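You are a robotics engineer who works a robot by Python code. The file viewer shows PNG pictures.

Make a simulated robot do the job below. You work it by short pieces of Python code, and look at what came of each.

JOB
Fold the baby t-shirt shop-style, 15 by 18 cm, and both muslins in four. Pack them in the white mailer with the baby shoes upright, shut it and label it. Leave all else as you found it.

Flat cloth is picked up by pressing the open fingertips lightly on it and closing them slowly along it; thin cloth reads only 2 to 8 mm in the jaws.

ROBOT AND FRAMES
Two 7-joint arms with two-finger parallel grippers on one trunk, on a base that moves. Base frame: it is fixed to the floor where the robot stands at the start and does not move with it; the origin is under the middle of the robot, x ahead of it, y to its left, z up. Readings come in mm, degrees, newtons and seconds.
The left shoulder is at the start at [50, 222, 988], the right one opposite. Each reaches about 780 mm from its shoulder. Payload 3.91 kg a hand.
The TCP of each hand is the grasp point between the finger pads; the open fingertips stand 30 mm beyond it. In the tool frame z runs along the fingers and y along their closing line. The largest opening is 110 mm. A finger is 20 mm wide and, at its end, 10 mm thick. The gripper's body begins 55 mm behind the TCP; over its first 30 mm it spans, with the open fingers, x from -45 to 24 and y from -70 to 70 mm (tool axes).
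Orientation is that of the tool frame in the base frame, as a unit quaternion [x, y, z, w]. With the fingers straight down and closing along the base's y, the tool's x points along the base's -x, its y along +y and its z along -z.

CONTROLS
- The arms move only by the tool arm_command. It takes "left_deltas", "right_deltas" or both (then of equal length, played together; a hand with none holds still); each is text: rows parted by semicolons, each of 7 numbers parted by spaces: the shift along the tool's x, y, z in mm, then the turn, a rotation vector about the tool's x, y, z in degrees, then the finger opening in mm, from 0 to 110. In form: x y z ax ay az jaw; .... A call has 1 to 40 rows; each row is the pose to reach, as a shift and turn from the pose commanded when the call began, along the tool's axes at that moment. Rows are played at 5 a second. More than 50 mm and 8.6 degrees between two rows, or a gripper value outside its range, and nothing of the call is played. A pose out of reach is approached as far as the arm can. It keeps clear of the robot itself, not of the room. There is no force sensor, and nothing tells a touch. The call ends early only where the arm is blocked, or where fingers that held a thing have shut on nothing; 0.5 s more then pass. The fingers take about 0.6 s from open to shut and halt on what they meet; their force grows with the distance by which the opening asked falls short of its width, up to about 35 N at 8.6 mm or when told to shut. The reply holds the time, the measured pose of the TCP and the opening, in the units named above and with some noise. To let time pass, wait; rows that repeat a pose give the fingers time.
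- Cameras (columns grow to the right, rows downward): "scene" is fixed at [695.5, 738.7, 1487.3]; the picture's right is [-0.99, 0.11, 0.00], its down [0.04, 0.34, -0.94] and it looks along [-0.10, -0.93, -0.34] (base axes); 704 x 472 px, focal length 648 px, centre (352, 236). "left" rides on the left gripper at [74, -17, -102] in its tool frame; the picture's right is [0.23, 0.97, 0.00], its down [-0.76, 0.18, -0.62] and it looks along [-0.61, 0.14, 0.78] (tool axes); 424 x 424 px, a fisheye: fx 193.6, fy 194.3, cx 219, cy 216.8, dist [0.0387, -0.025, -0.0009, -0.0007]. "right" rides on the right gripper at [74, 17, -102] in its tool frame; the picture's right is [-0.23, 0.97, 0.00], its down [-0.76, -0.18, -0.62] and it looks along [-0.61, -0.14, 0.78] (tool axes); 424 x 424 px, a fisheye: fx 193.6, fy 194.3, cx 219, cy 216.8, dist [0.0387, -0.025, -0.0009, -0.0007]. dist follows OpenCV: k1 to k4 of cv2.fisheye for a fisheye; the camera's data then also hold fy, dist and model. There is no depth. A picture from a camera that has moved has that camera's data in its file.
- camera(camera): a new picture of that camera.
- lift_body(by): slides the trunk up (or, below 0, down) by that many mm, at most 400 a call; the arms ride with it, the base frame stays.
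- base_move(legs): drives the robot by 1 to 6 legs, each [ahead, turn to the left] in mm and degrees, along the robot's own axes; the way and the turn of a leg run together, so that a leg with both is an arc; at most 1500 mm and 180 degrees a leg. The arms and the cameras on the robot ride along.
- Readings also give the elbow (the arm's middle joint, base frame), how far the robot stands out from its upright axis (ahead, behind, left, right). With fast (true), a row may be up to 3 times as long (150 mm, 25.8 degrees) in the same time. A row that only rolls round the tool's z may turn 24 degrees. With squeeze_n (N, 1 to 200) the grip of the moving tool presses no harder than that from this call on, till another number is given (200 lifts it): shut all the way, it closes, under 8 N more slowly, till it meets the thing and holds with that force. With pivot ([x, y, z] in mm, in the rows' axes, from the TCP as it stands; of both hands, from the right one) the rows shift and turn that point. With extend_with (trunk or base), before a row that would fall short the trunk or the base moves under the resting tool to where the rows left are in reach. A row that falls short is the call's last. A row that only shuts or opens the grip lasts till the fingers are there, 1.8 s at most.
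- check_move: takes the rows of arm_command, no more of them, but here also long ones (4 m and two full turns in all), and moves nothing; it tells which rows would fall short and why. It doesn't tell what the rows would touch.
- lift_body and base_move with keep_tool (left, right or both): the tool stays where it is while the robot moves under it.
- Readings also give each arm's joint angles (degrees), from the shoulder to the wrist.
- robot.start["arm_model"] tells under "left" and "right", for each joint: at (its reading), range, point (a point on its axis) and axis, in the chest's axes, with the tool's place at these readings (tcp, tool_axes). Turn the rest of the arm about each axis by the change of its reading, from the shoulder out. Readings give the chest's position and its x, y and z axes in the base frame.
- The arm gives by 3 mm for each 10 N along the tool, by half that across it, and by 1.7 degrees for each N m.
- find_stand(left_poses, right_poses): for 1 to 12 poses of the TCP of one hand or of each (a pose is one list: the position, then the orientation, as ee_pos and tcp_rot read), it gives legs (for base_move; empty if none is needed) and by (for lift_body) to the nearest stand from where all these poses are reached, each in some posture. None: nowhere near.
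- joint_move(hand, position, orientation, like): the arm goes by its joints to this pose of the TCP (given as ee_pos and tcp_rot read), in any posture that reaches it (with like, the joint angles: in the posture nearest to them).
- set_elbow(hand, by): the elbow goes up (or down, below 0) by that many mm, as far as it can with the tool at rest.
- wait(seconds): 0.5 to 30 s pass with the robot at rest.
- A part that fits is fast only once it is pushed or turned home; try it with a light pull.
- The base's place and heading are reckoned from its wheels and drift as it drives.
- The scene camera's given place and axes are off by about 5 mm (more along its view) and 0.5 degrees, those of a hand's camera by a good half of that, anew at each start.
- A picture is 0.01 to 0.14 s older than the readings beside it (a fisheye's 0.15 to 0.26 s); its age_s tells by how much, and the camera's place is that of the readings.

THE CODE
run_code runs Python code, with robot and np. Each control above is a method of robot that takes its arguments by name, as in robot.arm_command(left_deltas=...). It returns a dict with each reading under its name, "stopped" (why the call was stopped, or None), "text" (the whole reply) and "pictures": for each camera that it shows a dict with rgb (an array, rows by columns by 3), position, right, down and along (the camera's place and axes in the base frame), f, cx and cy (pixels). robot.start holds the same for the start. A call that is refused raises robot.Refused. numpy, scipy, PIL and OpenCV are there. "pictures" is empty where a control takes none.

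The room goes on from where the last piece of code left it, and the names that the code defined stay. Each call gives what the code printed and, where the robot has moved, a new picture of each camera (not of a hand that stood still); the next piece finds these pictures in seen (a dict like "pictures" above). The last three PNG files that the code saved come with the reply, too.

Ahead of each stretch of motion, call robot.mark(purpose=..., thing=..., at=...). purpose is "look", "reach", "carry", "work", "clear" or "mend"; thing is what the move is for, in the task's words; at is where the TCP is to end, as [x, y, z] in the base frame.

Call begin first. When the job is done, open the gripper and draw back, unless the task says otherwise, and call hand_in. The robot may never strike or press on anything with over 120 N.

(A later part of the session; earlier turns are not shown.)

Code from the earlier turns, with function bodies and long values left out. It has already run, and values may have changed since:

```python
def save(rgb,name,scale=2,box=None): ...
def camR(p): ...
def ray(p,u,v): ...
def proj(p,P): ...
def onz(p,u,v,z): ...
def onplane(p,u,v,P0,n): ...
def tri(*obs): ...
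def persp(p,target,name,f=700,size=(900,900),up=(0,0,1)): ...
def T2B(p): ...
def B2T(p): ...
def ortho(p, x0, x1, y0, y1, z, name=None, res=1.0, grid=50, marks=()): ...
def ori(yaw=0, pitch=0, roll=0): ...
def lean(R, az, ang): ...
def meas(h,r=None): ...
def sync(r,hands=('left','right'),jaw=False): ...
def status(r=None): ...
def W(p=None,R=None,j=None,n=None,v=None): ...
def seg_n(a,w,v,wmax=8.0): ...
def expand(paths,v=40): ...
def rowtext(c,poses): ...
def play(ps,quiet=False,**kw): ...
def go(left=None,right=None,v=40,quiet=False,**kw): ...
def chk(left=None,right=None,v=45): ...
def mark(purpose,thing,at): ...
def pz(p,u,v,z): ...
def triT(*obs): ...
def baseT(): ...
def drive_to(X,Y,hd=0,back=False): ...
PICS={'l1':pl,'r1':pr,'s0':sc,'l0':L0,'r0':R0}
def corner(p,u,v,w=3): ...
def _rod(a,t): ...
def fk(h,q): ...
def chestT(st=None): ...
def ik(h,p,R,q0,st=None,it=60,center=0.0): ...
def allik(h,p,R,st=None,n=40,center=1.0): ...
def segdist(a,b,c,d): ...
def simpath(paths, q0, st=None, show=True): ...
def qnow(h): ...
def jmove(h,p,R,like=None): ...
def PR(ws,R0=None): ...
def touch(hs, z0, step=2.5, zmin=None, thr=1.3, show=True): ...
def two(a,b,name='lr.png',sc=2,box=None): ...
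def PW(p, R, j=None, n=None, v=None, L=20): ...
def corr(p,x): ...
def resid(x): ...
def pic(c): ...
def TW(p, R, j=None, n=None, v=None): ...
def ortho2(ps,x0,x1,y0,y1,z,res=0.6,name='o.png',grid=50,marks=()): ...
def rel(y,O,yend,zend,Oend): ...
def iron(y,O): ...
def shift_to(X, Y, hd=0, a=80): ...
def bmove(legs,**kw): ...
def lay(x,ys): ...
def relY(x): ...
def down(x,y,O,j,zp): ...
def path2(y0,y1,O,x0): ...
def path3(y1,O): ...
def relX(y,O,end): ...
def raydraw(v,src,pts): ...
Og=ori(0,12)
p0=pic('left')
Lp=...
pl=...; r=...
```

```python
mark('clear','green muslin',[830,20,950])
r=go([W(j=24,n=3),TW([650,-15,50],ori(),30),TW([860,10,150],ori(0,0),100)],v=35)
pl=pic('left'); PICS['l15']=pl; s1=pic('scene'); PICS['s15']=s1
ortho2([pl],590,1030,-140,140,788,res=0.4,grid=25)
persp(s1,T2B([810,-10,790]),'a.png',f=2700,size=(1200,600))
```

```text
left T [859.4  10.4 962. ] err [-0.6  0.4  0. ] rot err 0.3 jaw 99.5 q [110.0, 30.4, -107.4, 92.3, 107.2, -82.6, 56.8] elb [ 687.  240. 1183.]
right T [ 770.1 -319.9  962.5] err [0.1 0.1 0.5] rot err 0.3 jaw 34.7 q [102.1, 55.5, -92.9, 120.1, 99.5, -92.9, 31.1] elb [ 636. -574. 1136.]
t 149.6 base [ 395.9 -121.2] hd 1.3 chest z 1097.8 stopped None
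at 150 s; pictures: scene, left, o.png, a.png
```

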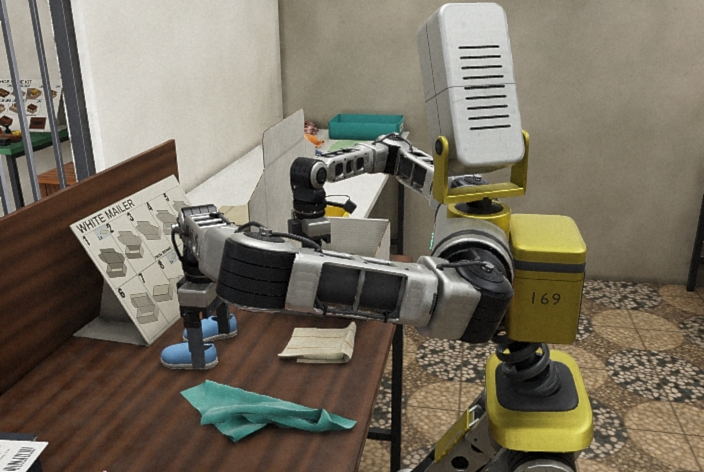

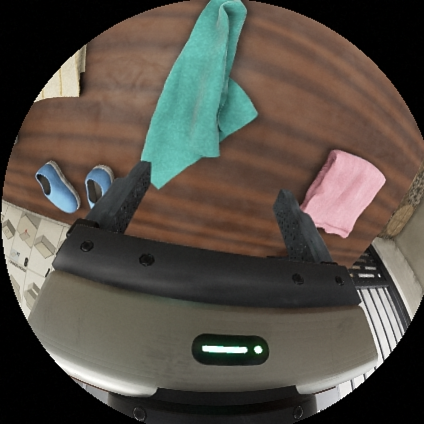

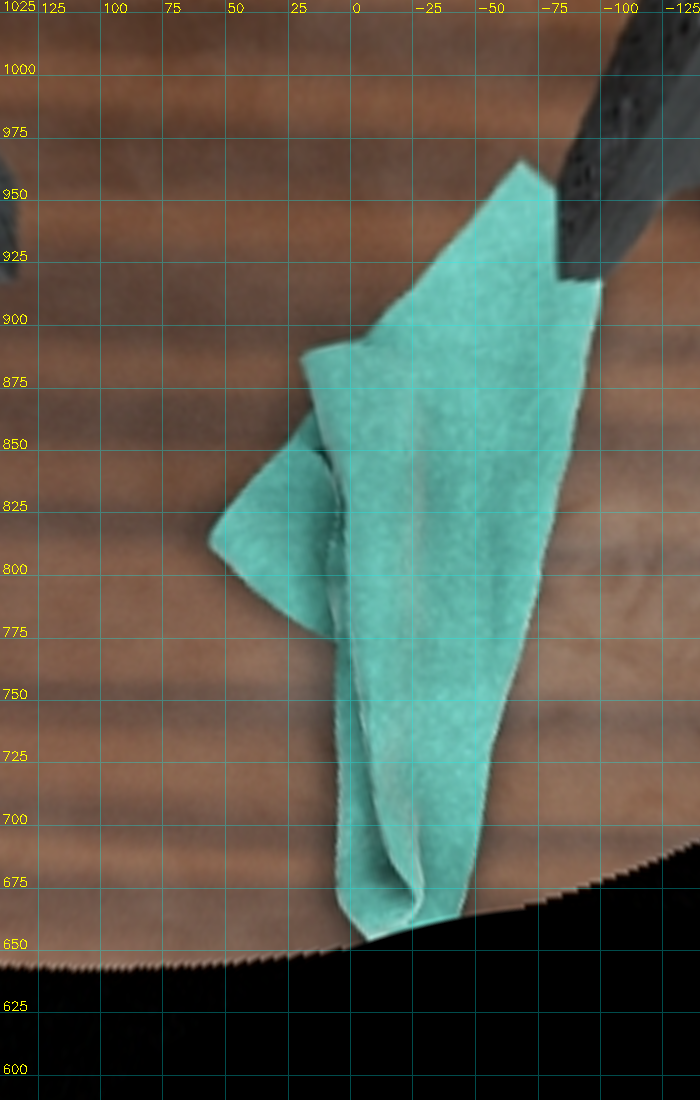

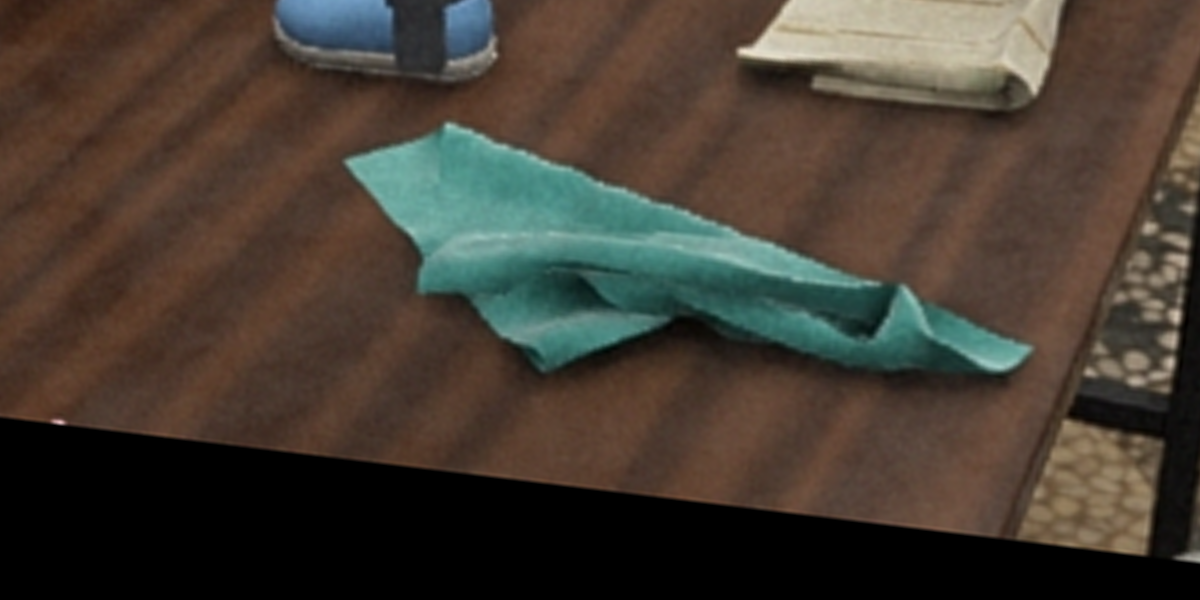

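```python
OC=lean(ori(90),90,12); O=ori()
Lp=[TW([813,35,30],O,22)]; Rp=[TW([940,-69,30],OC,25)]
r=chk([TW([825,40,100],O,50)]+Lp,[TW([900,-130,110],ori(75),30)]+Rp)
if 'every row' in r['text']:
    mark('reach','green muslin',[940,-69,812])
    r=go([TW([825,40,100],O,50)]+Lp,[TW([900,-130,110],ori(75),30)]+Rp,v=35)
    pl=pic('left'); pr=pic('right'); two(pl,pr,sc=3,box=(90,40,350,280))
    ortho2([pl,pr],740,1000,-130,100,784,res=0.35,grid=25)
```

```text
check(9 rows): every row is in reach
left T [813.   35.5 841.7] err [ 0.   0.5 -0.3] rot err 0.2 jaw 21.6 q [100.9, 36.9, -116.6, 105.6, 93.5, -68.4, 64.5] elb [ 681.  269. 1136.]
right T [939.9 -75.  840.6] err [-0.1  0.2 -0.7] rot err 0.2 jaw 25.8 q [82.0, 1.3, -90.4, 50.4, 92.1, -75.2, -40.8] elb [ 744. -324. 1056.]
t 152.4 base [ 395.9 -121.2] hd 1.3 chest z 1098.1 stopped None
at 152 s; pictures: scene, right, left, lr.png, o.png
```

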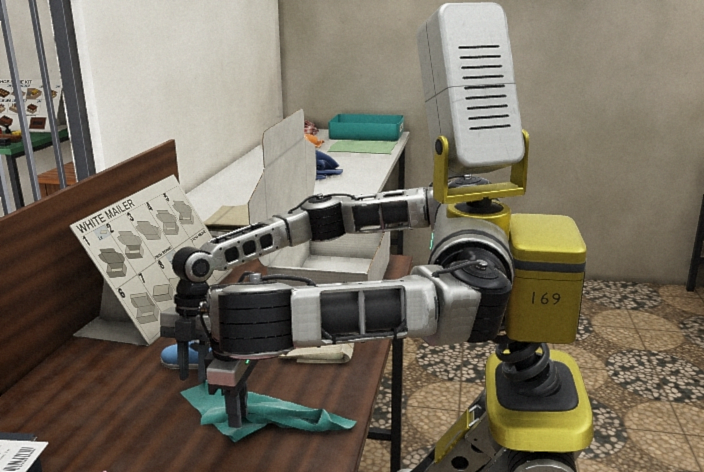

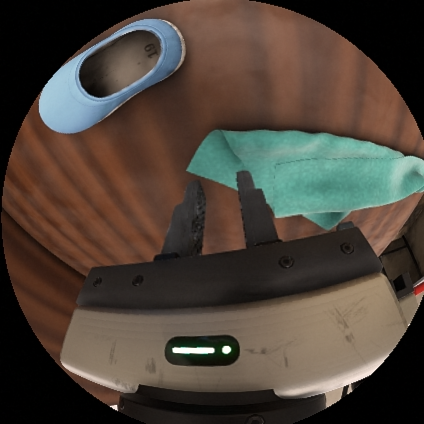

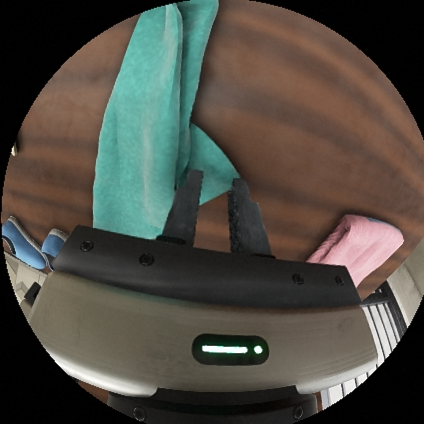

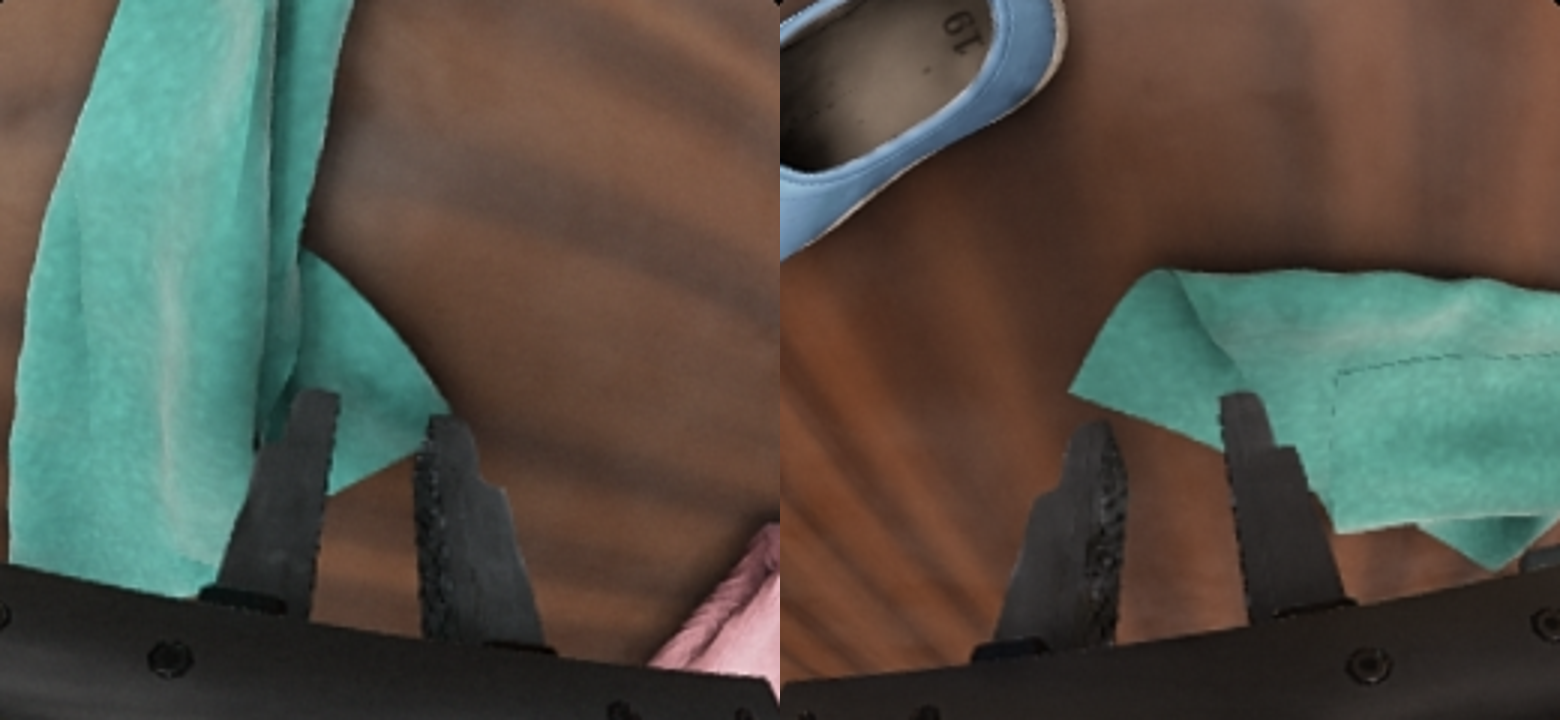

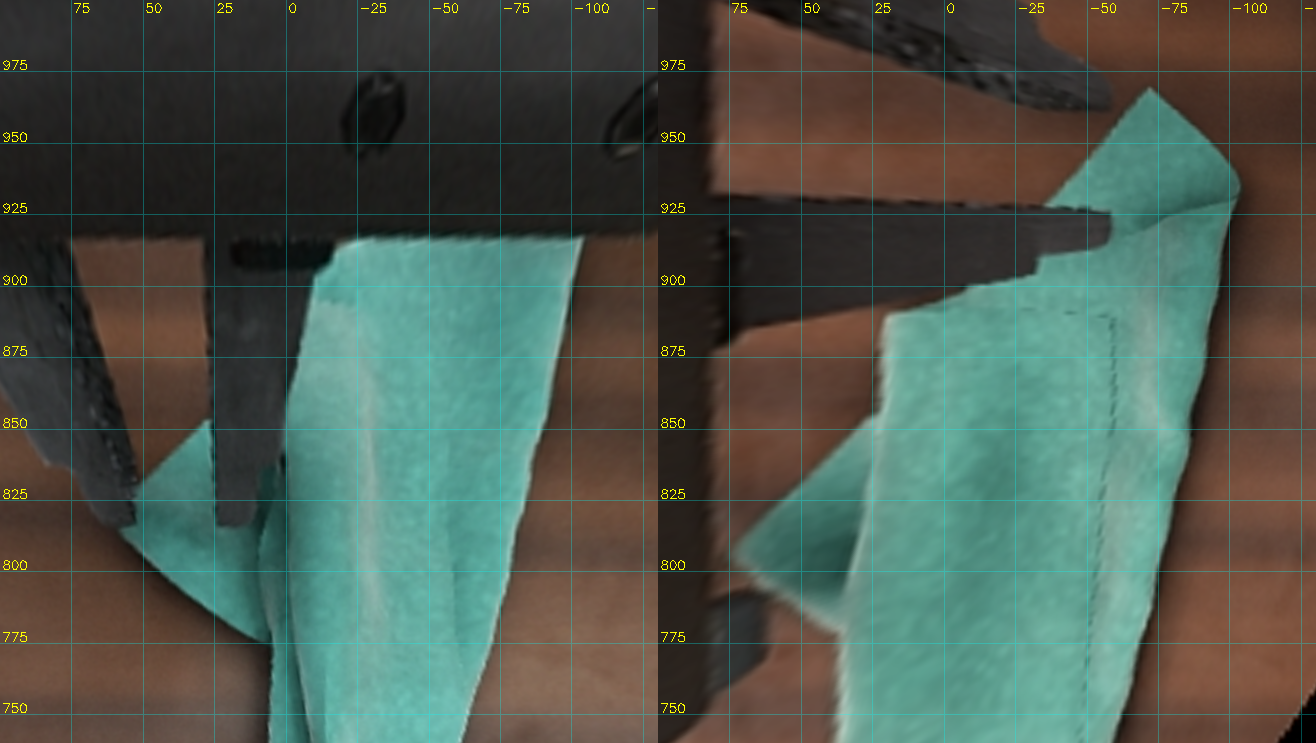

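```python
r=go([TW([812,34,5],O,22,v=13),TW([812,34,-3],O,n=2),W(n=1)],[TW([946,-69,6],OC,21,v=13),TW([946,-69,-1],OC,n=2),W(n=1)])
mark('work','green muslin',[946,-69,812])
r=go([W(j=0,n=5),W(n=2)],[W(j=0,n=5),W(n=2)])
pl=pic('left'); pr=pic('right'); two(pl,pr,sc=3,box=(90,60,350,280))
```

```text
left T [812.1  34.4 811.8] err [0.1 0.4 2.8] rot err 0.2 jaw 21.8 q [97.2, 35.8, -117.9, 104.0, 90.1, -65.6, 65.4] elb [ 685.  265. 1120.]
right T [945.8 -75.4 811.9] err [-0.2 -0.2  1.6] rot err 0.2 jaw 20.8 q [80.1, -1.0, -93.4, 44.8, 93.6, -71.8, -44.3] elb [ 741. -312. 1045.]
t 153.5 base [ 395.9 -121.2] hd 1.3 chest z 1097.7 stopped None
left T [812.6  33.7 811.9] err [ 0.6 -0.3  2.9] rot err 0.3 jaw 0.0 q [97.1, 35.7, -117.7, 104.1, 90.0, -65.7, 65.4] elb [ 685.  264. 1120.]
right T [945.8 -75.4 812. ] err [-0.2 -0.2  1.7] rot err 0.3 jaw 0.0 q [80.1, -1.1, -93.3, 44.8, 93.6, -71.9, -44.4] elb [ 741. -312. 1045.]
t 156.1 base [ 395.9 -121.2] hd 1.3 chest z 1097.5 stopped None
at 156 s; pictures: scene, right, left, lr.png
```

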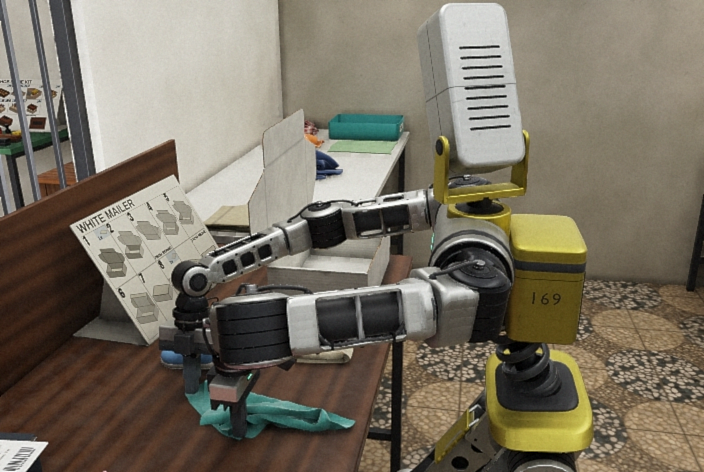

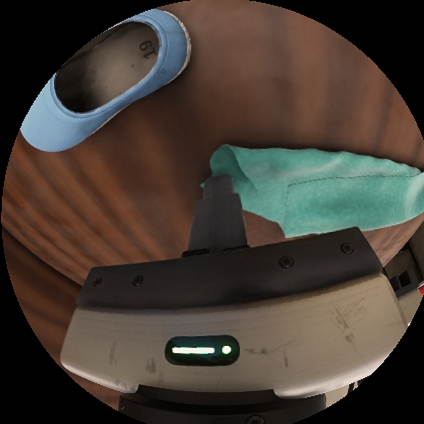

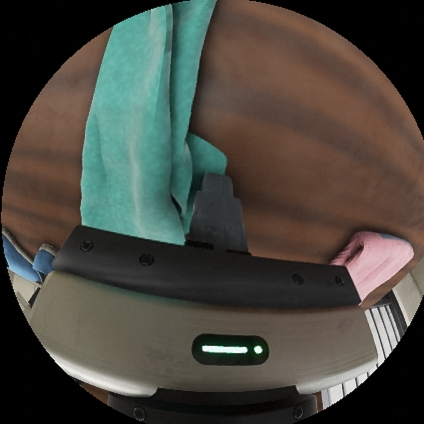

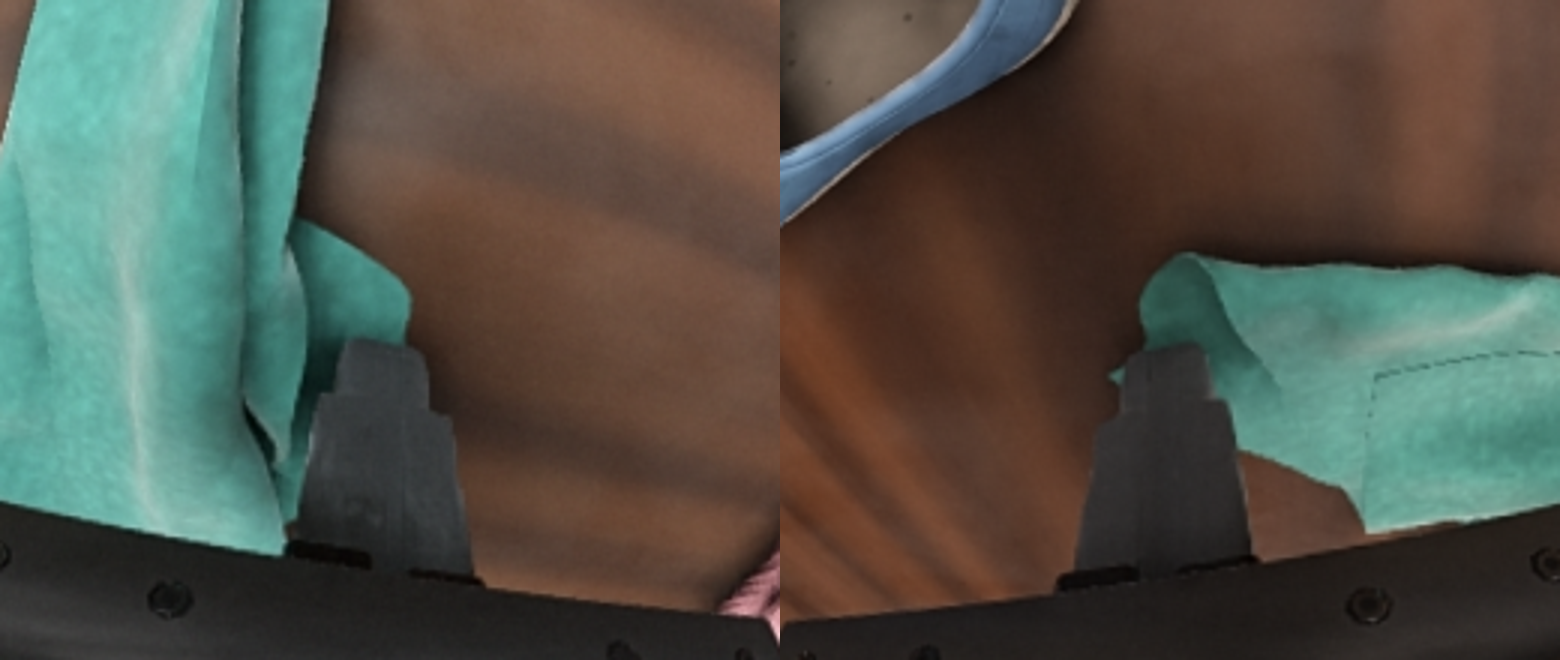

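```python
r=go([TW([812,34,28],O,0,v=14)],[TW([946,-69,28],OC,0,v=14)])
pl=pic('left'); pr=pic('right'); two(pl,pr,sc=3,box=(90,60,350,280))
s1=pic('scene'); persp(s1,T2B([860,-10,790]),'a.png',f=3300,size=(1200,600))
```

```text
left T [812.   34.1 840.1] err [0.  0.1 0.1] rot err 0.2 jaw 0.0 q [100.8, 36.6, -116.9, 105.7, 93.3, -68.1, 64.8] elb [ 681.  268. 1136.]
right T [946.  -75.6 839.3] err [ 0.  -0.4 -0. ] rot err 0.2 jaw 0.0 q [82.5, 0.1, -91.9, 47.3, 94.0, -74.6, -42.7] elb [ 743. -318. 1059.]
t 157.2 base [ 395.9 -121.2] hd 1.3 chest z 1098.5 stopped None
at 157 s; pictures: scene, right, left, lr.png, a.png
```

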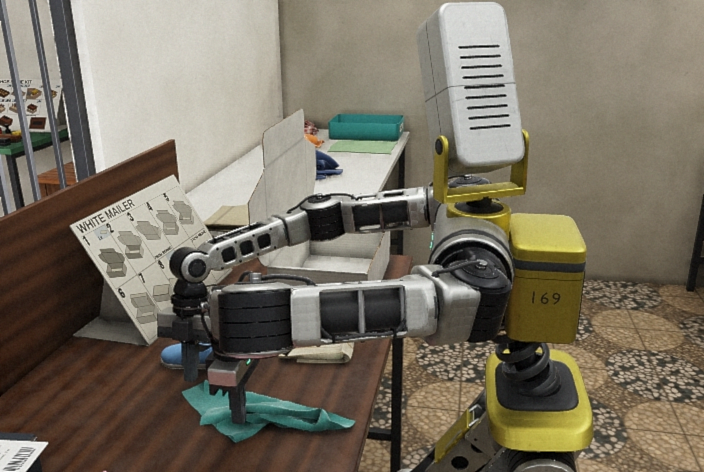

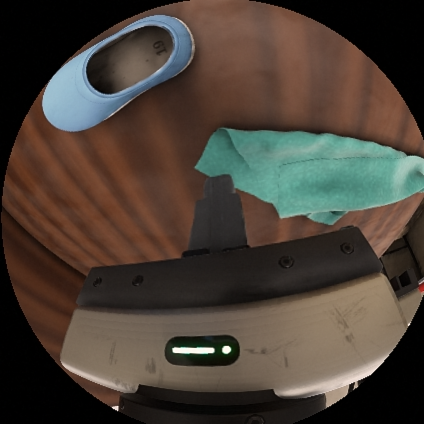

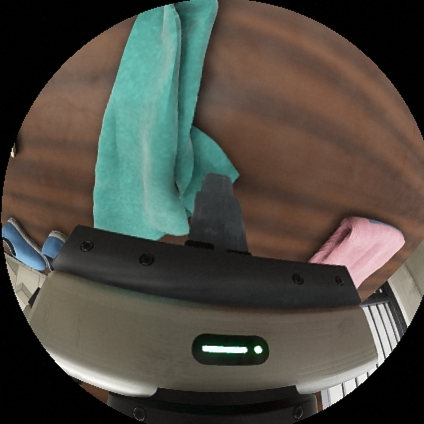

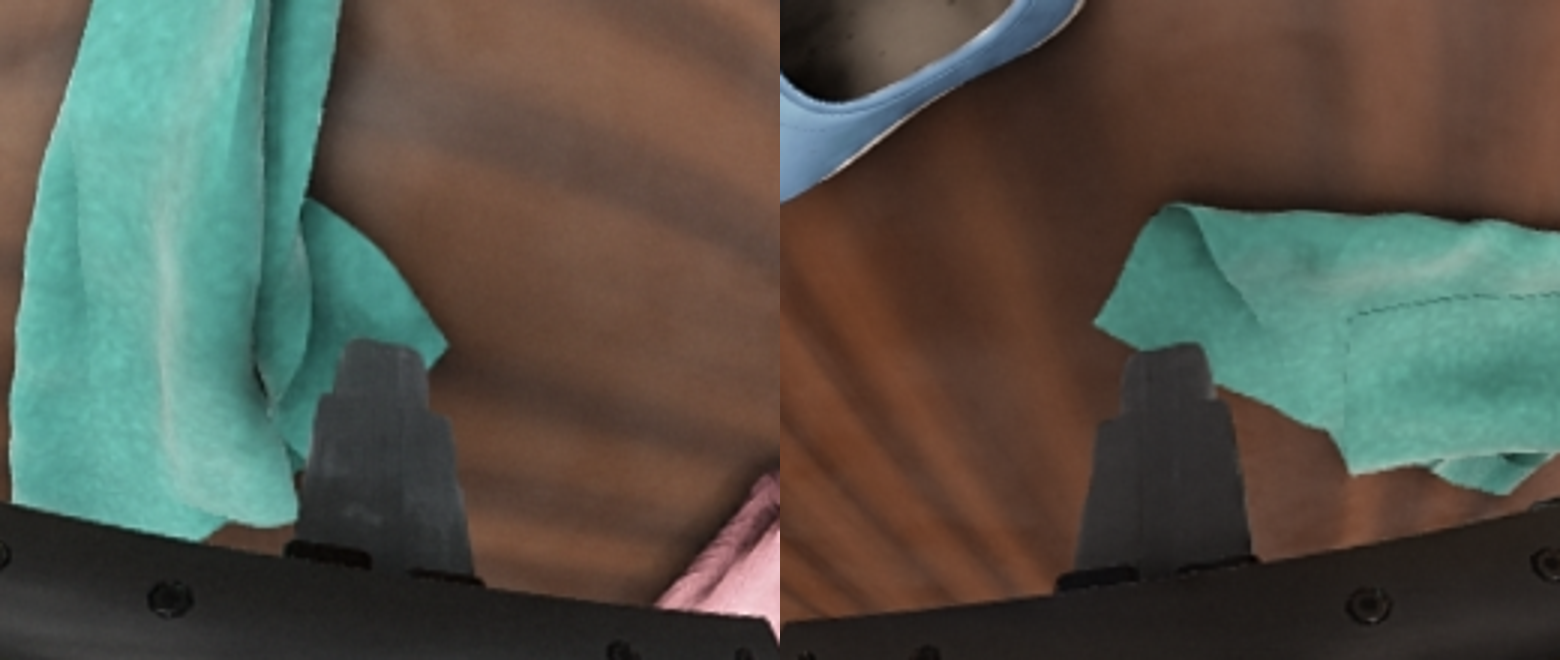

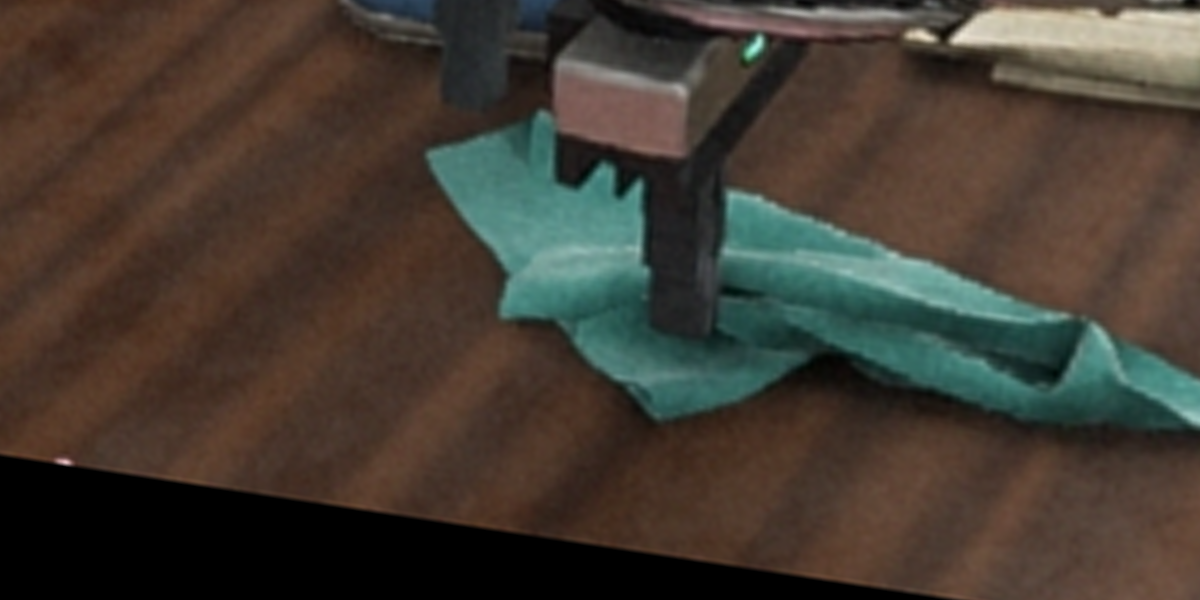

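```python
ortho2([pl,pr],760,1000,-130,90,785,res=0.28,grid=10)
print(triT((pl,90+447/3,60+350/3),(pr,90+(1503-780)/3,60+495/3)))
```

```text
(array([812.7,  55.9, 785.4]), [0.8, 0.8])
at 157 s; pictures: o.png
```

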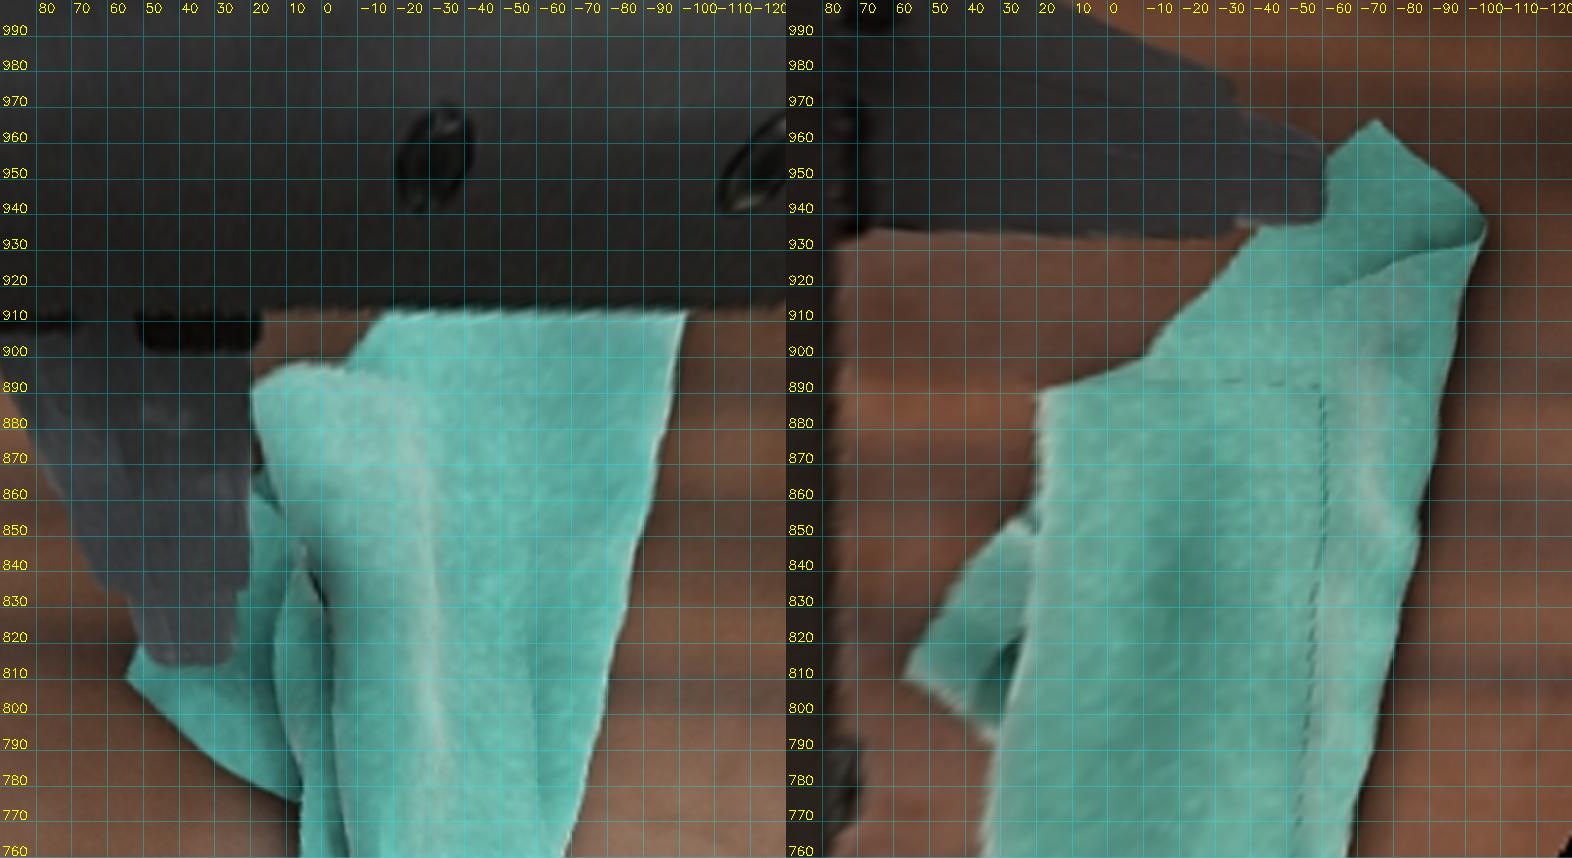

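```python
OB=lean(ori(-90),-90,10); OC=ori(46,8)
Lp=[TW([815,30,24],OB,34),TW([815,30,6],OB,v=12),TW([815,30,-2],OB,n=2),W(n=1)]
Rp=[TW([941,-64,24],OC,34),TW([941,-64,6],OC,v=12),TW([941,-64,-2.5],OC,n=2),W(n=1)]
r=chk(Lp,Rp)
if 'every row' in r['text']:
    mark('mend','green muslin',[941,-64,811])
    r=go(Lp,Rp)
    p0,p1=pic('left'),pic('right'); two(p0,p1,'a.png',sc=3,box=(90,60,350,280))
    r=go([W(j=0,n=7),W(n=2)],[W(j=0,n=7),W(n=2)])
    pl=pic('left'); pr=pic('right'); two(pl,pr,sc=3,box=(90,60,350,280))
```

```text
check(17 rows): every row is in reach
left T [815.2  34.8 812.9] err [ 0.2 -0.4  3.4] rot err 0.3 jaw 33.8 q [93.1, 42.4, -113.2, 104.2, 92.7, -60.2, -32.0] elb [ 665.  292. 1104.]
right T [938.  -67.4 811.9] err [-0.1 -0.4  2.7] rot err 0.2 jaw 33.9 q [81.3, -2.0, -96.5, 50.8, 85.9, -71.6, 9.3] elb [ 741. -307. 1052.]
t 160.6 base [ 395.9 -121.2] hd 1.3 chest z 1098.8 stopped None
left T [815.9  35.1 813. ] err [ 0.9 -0.1  3.5] rot err 0.5 jaw 1.9 q [94.0, 42.3, -114.2, 104.3, 93.1, -59.4, -32.3] elb [ 665.  292. 1106.]
right T [936.9 -65.8 811.9] err [-1.2  1.2  2.7] rot err 0.4 jaw 1.8 q [81.3, -2.2, -96.3, 50.8, 85.8, -71.9, 9.2] elb [ 740. -306. 1051.]
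t 164.0 base [ 395.9 -121.2] hd 1.3 chest z 1098.2 stopped None
at 164 s; pictures: scene, right, left, a.png, lr.png
```

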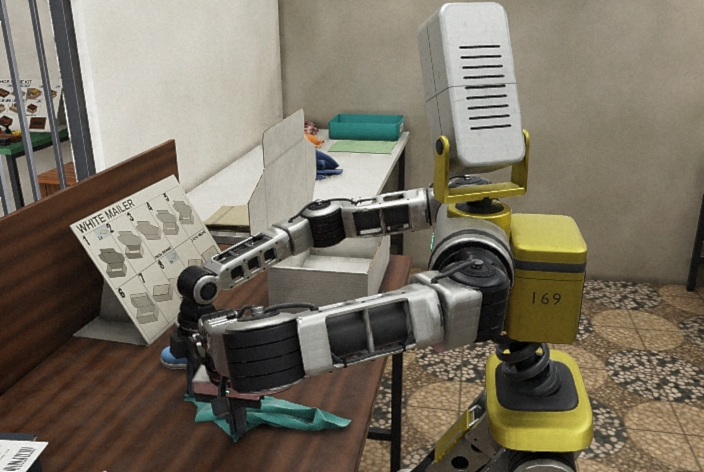

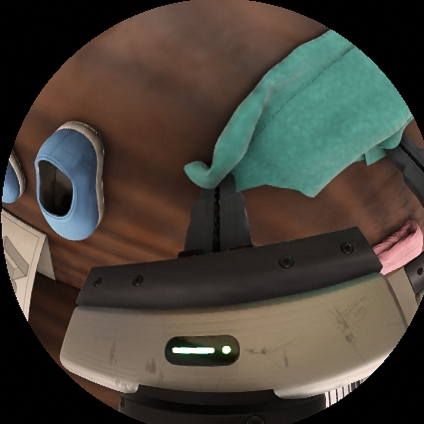

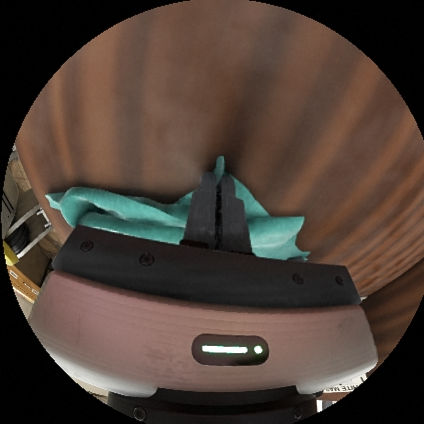

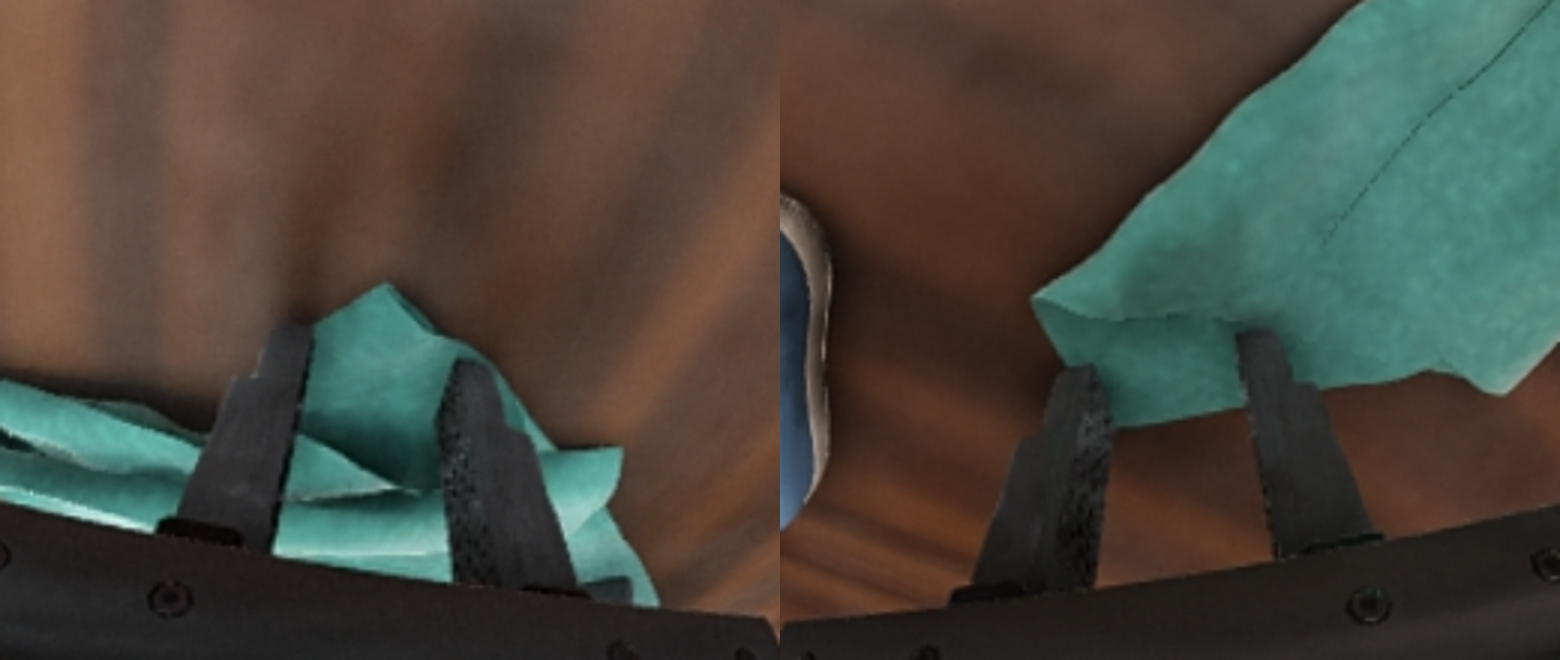

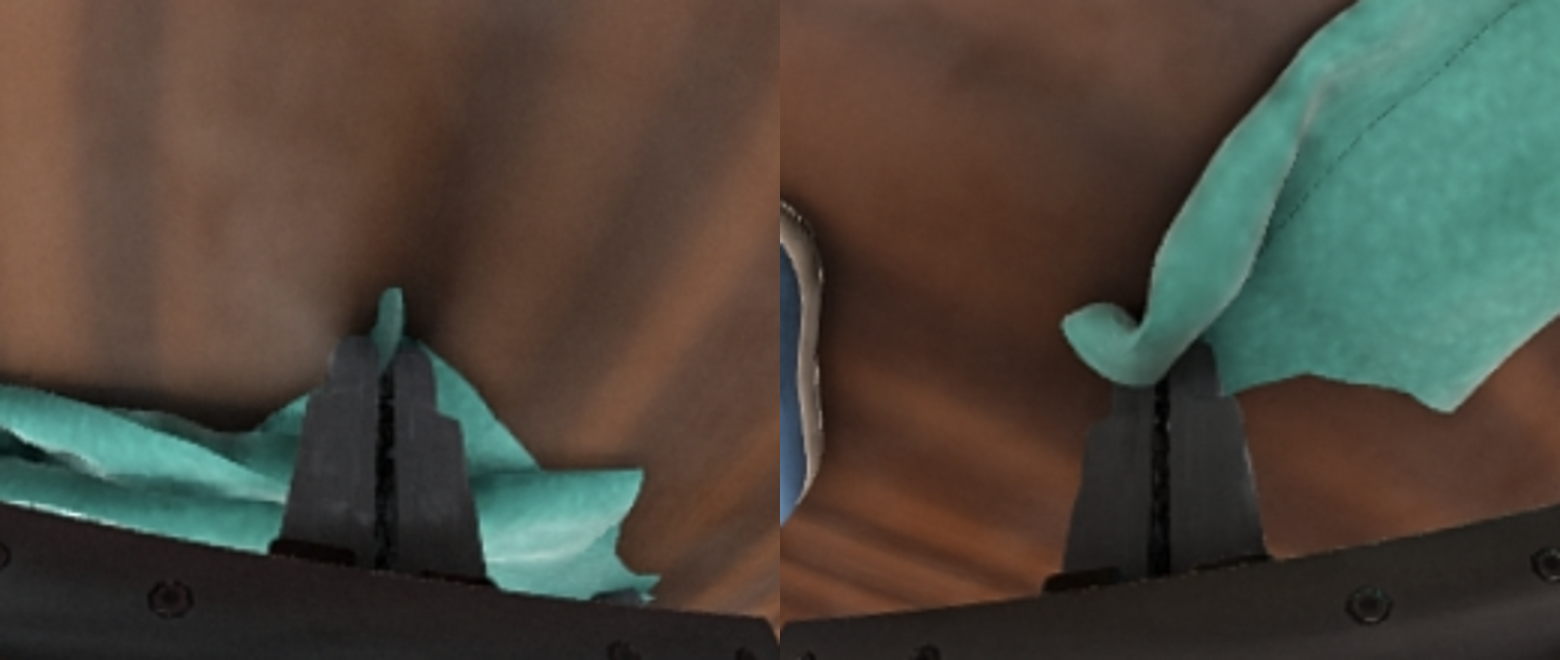

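```python
def LO(yaw,az,a): return lean(ori(yaw),az,a)
Lp=[TW([812,35,50],OB),TW([790,60,170],LO(-112,-45,12)),TW([740,75,295],LO(-135,0,15)),W(n=2)]
Rp=[TW([930,-70,50],OC),TW([860,-100,170],LO(22,20,12)),TW([740,-115,295],LO(0,0,15)),W(n=2)]
r=chk(Lp,Rp)
if 'every row' in r['text']:
    mark('work','green muslin',[740,-115,1105])
    r=go(Lp,Rp,v=25)
    s1=pic('scene'); save(s1['rgb'],'a.png',3.5,(140,200,420,460))
    pl=pic('left'); pr=pic('right'); two(pl,pr)
```

```text
check(12 rows): every row is in reach
left T [ 731.4   71.2 1106.3] err [-0.8 -3.8  0.3] rot err 1.2 jaw 1.9 q [131.3, 54.6, -93.6, 123.7, 113.4, -95.1, -67.0] elb [ 575.  334. 1222.]
right T [ 732.2 -110.9 1106.8] err [-0.1  4.1  0.8] rot err 1.4 jaw 1.8 q [118.7, 15.4, -79.7, 107.4, 106.5, -98.1, 95.8] elb [ 705. -399. 1242.]
t 167.8 base [ 395.9 -121.2] hd 1.3 chest z 1098.4 stopped None
at 168 s; pictures: scene, right, left, a.png, lr.png
```

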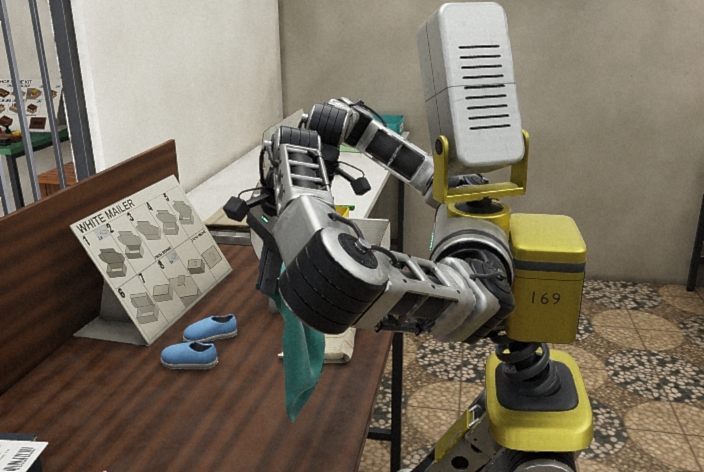

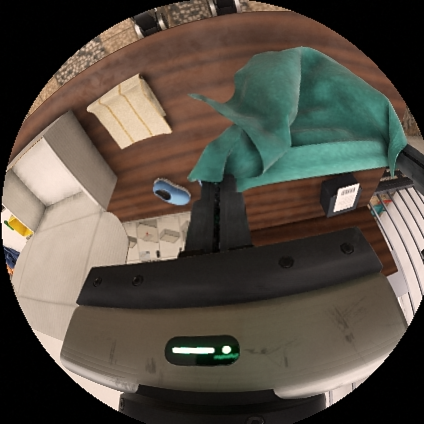

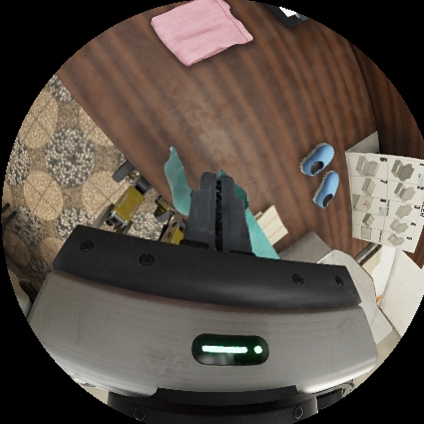

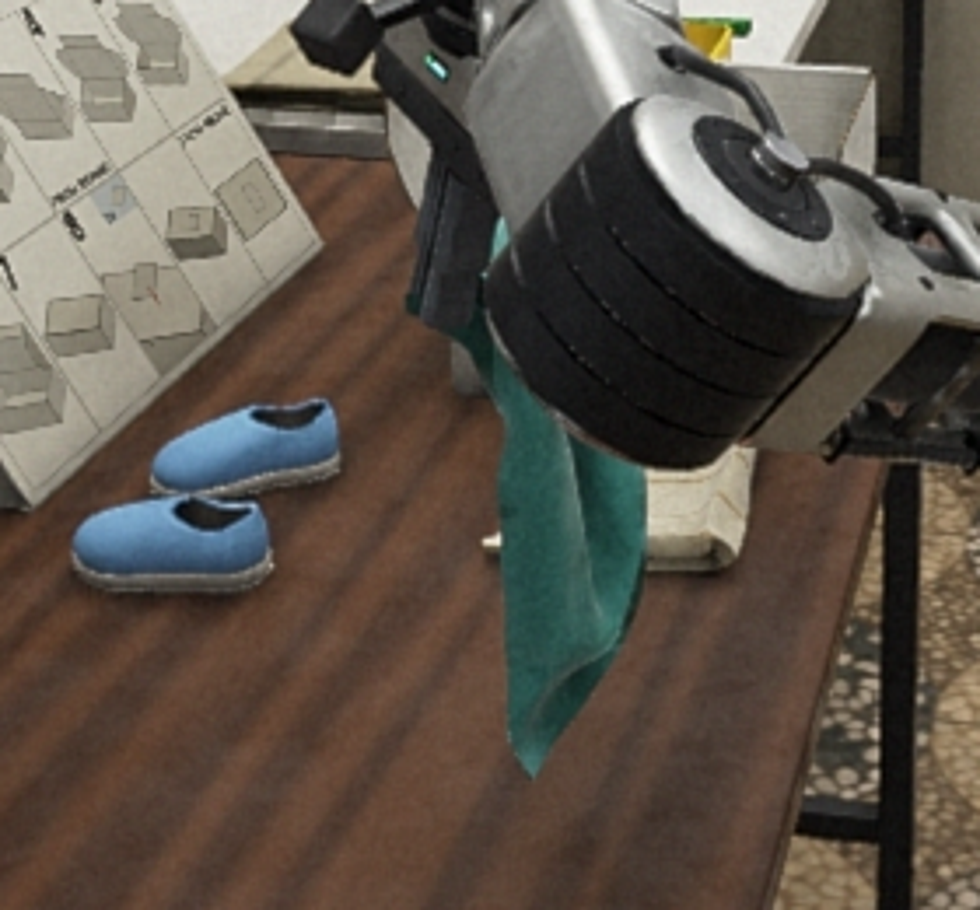

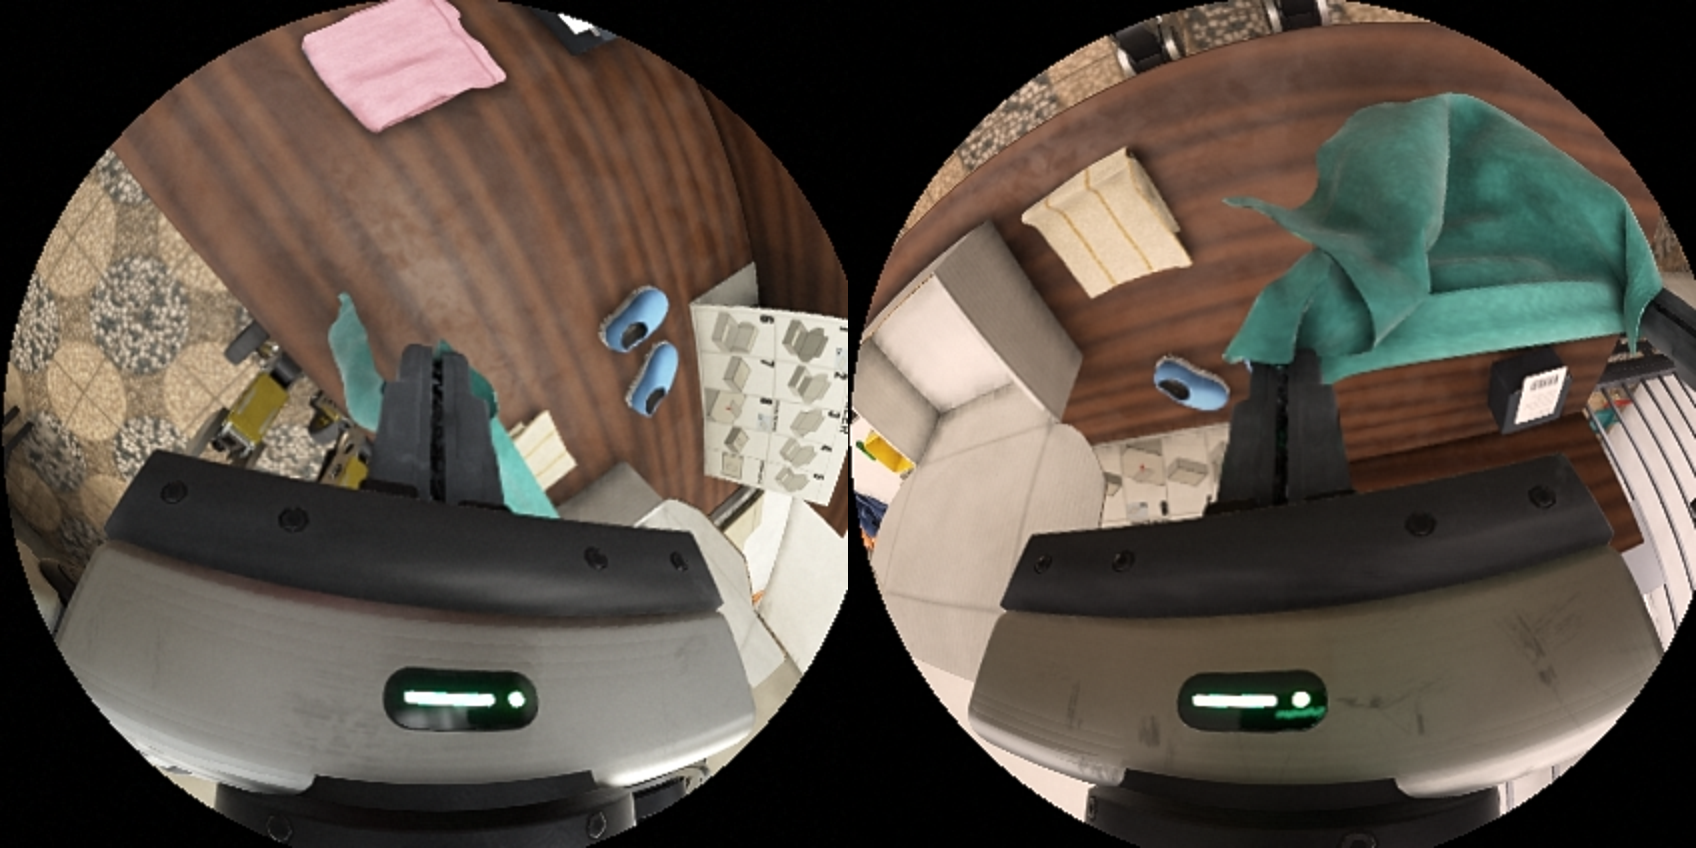

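```python
xz=[(665,285,12),(668,255,12),(705,220,10),(865,48,4),(908,8,0)]
Lp=[TW([x,66,z],LO(-135,0,a)) for x,z,a in xz]; Rp=[TW([x,-108,z],LO(0,0,a)) for x,z,a in xz]
r=chk(Lp,Rp)
if 'every row' in r['text']:
    mark('work','green muslin',[908,-108,820])
    r=go(Lp,Rp,v=25)
    s1=pic('scene'); persp(s1,T2B([790,-20,790]),'a.png',f=2300,size=(1100,650))
    pl=pic('left'); pr=pic('right'); two(pl,pr)
```

```text
check(13 rows): every row is in reach
left T [907.4  65.4 821.2] err [-0.6 -0.6  1.2] rot err 0.5 jaw 1.9 q [92.5, 31.3, -111.1, 78.8, 96.5, -70.8, -90.7] elb [ 699.  245. 1103.]
right T [ 907.3 -107.2  821.2] err [-0.7  0.8  1.2] rot err 0.2 jaw 1.8 q [86.1, 4.0, -102.2, 61.8, 92.6, -77.0, 59.2] elb [ 746. -339. 1074.]
t 174.2 base [ 395.9 -121.2] hd 1.3 chest z 1098.7 stopped None
at 174 s; pictures: scene, right, left, a.png, lr.png
```

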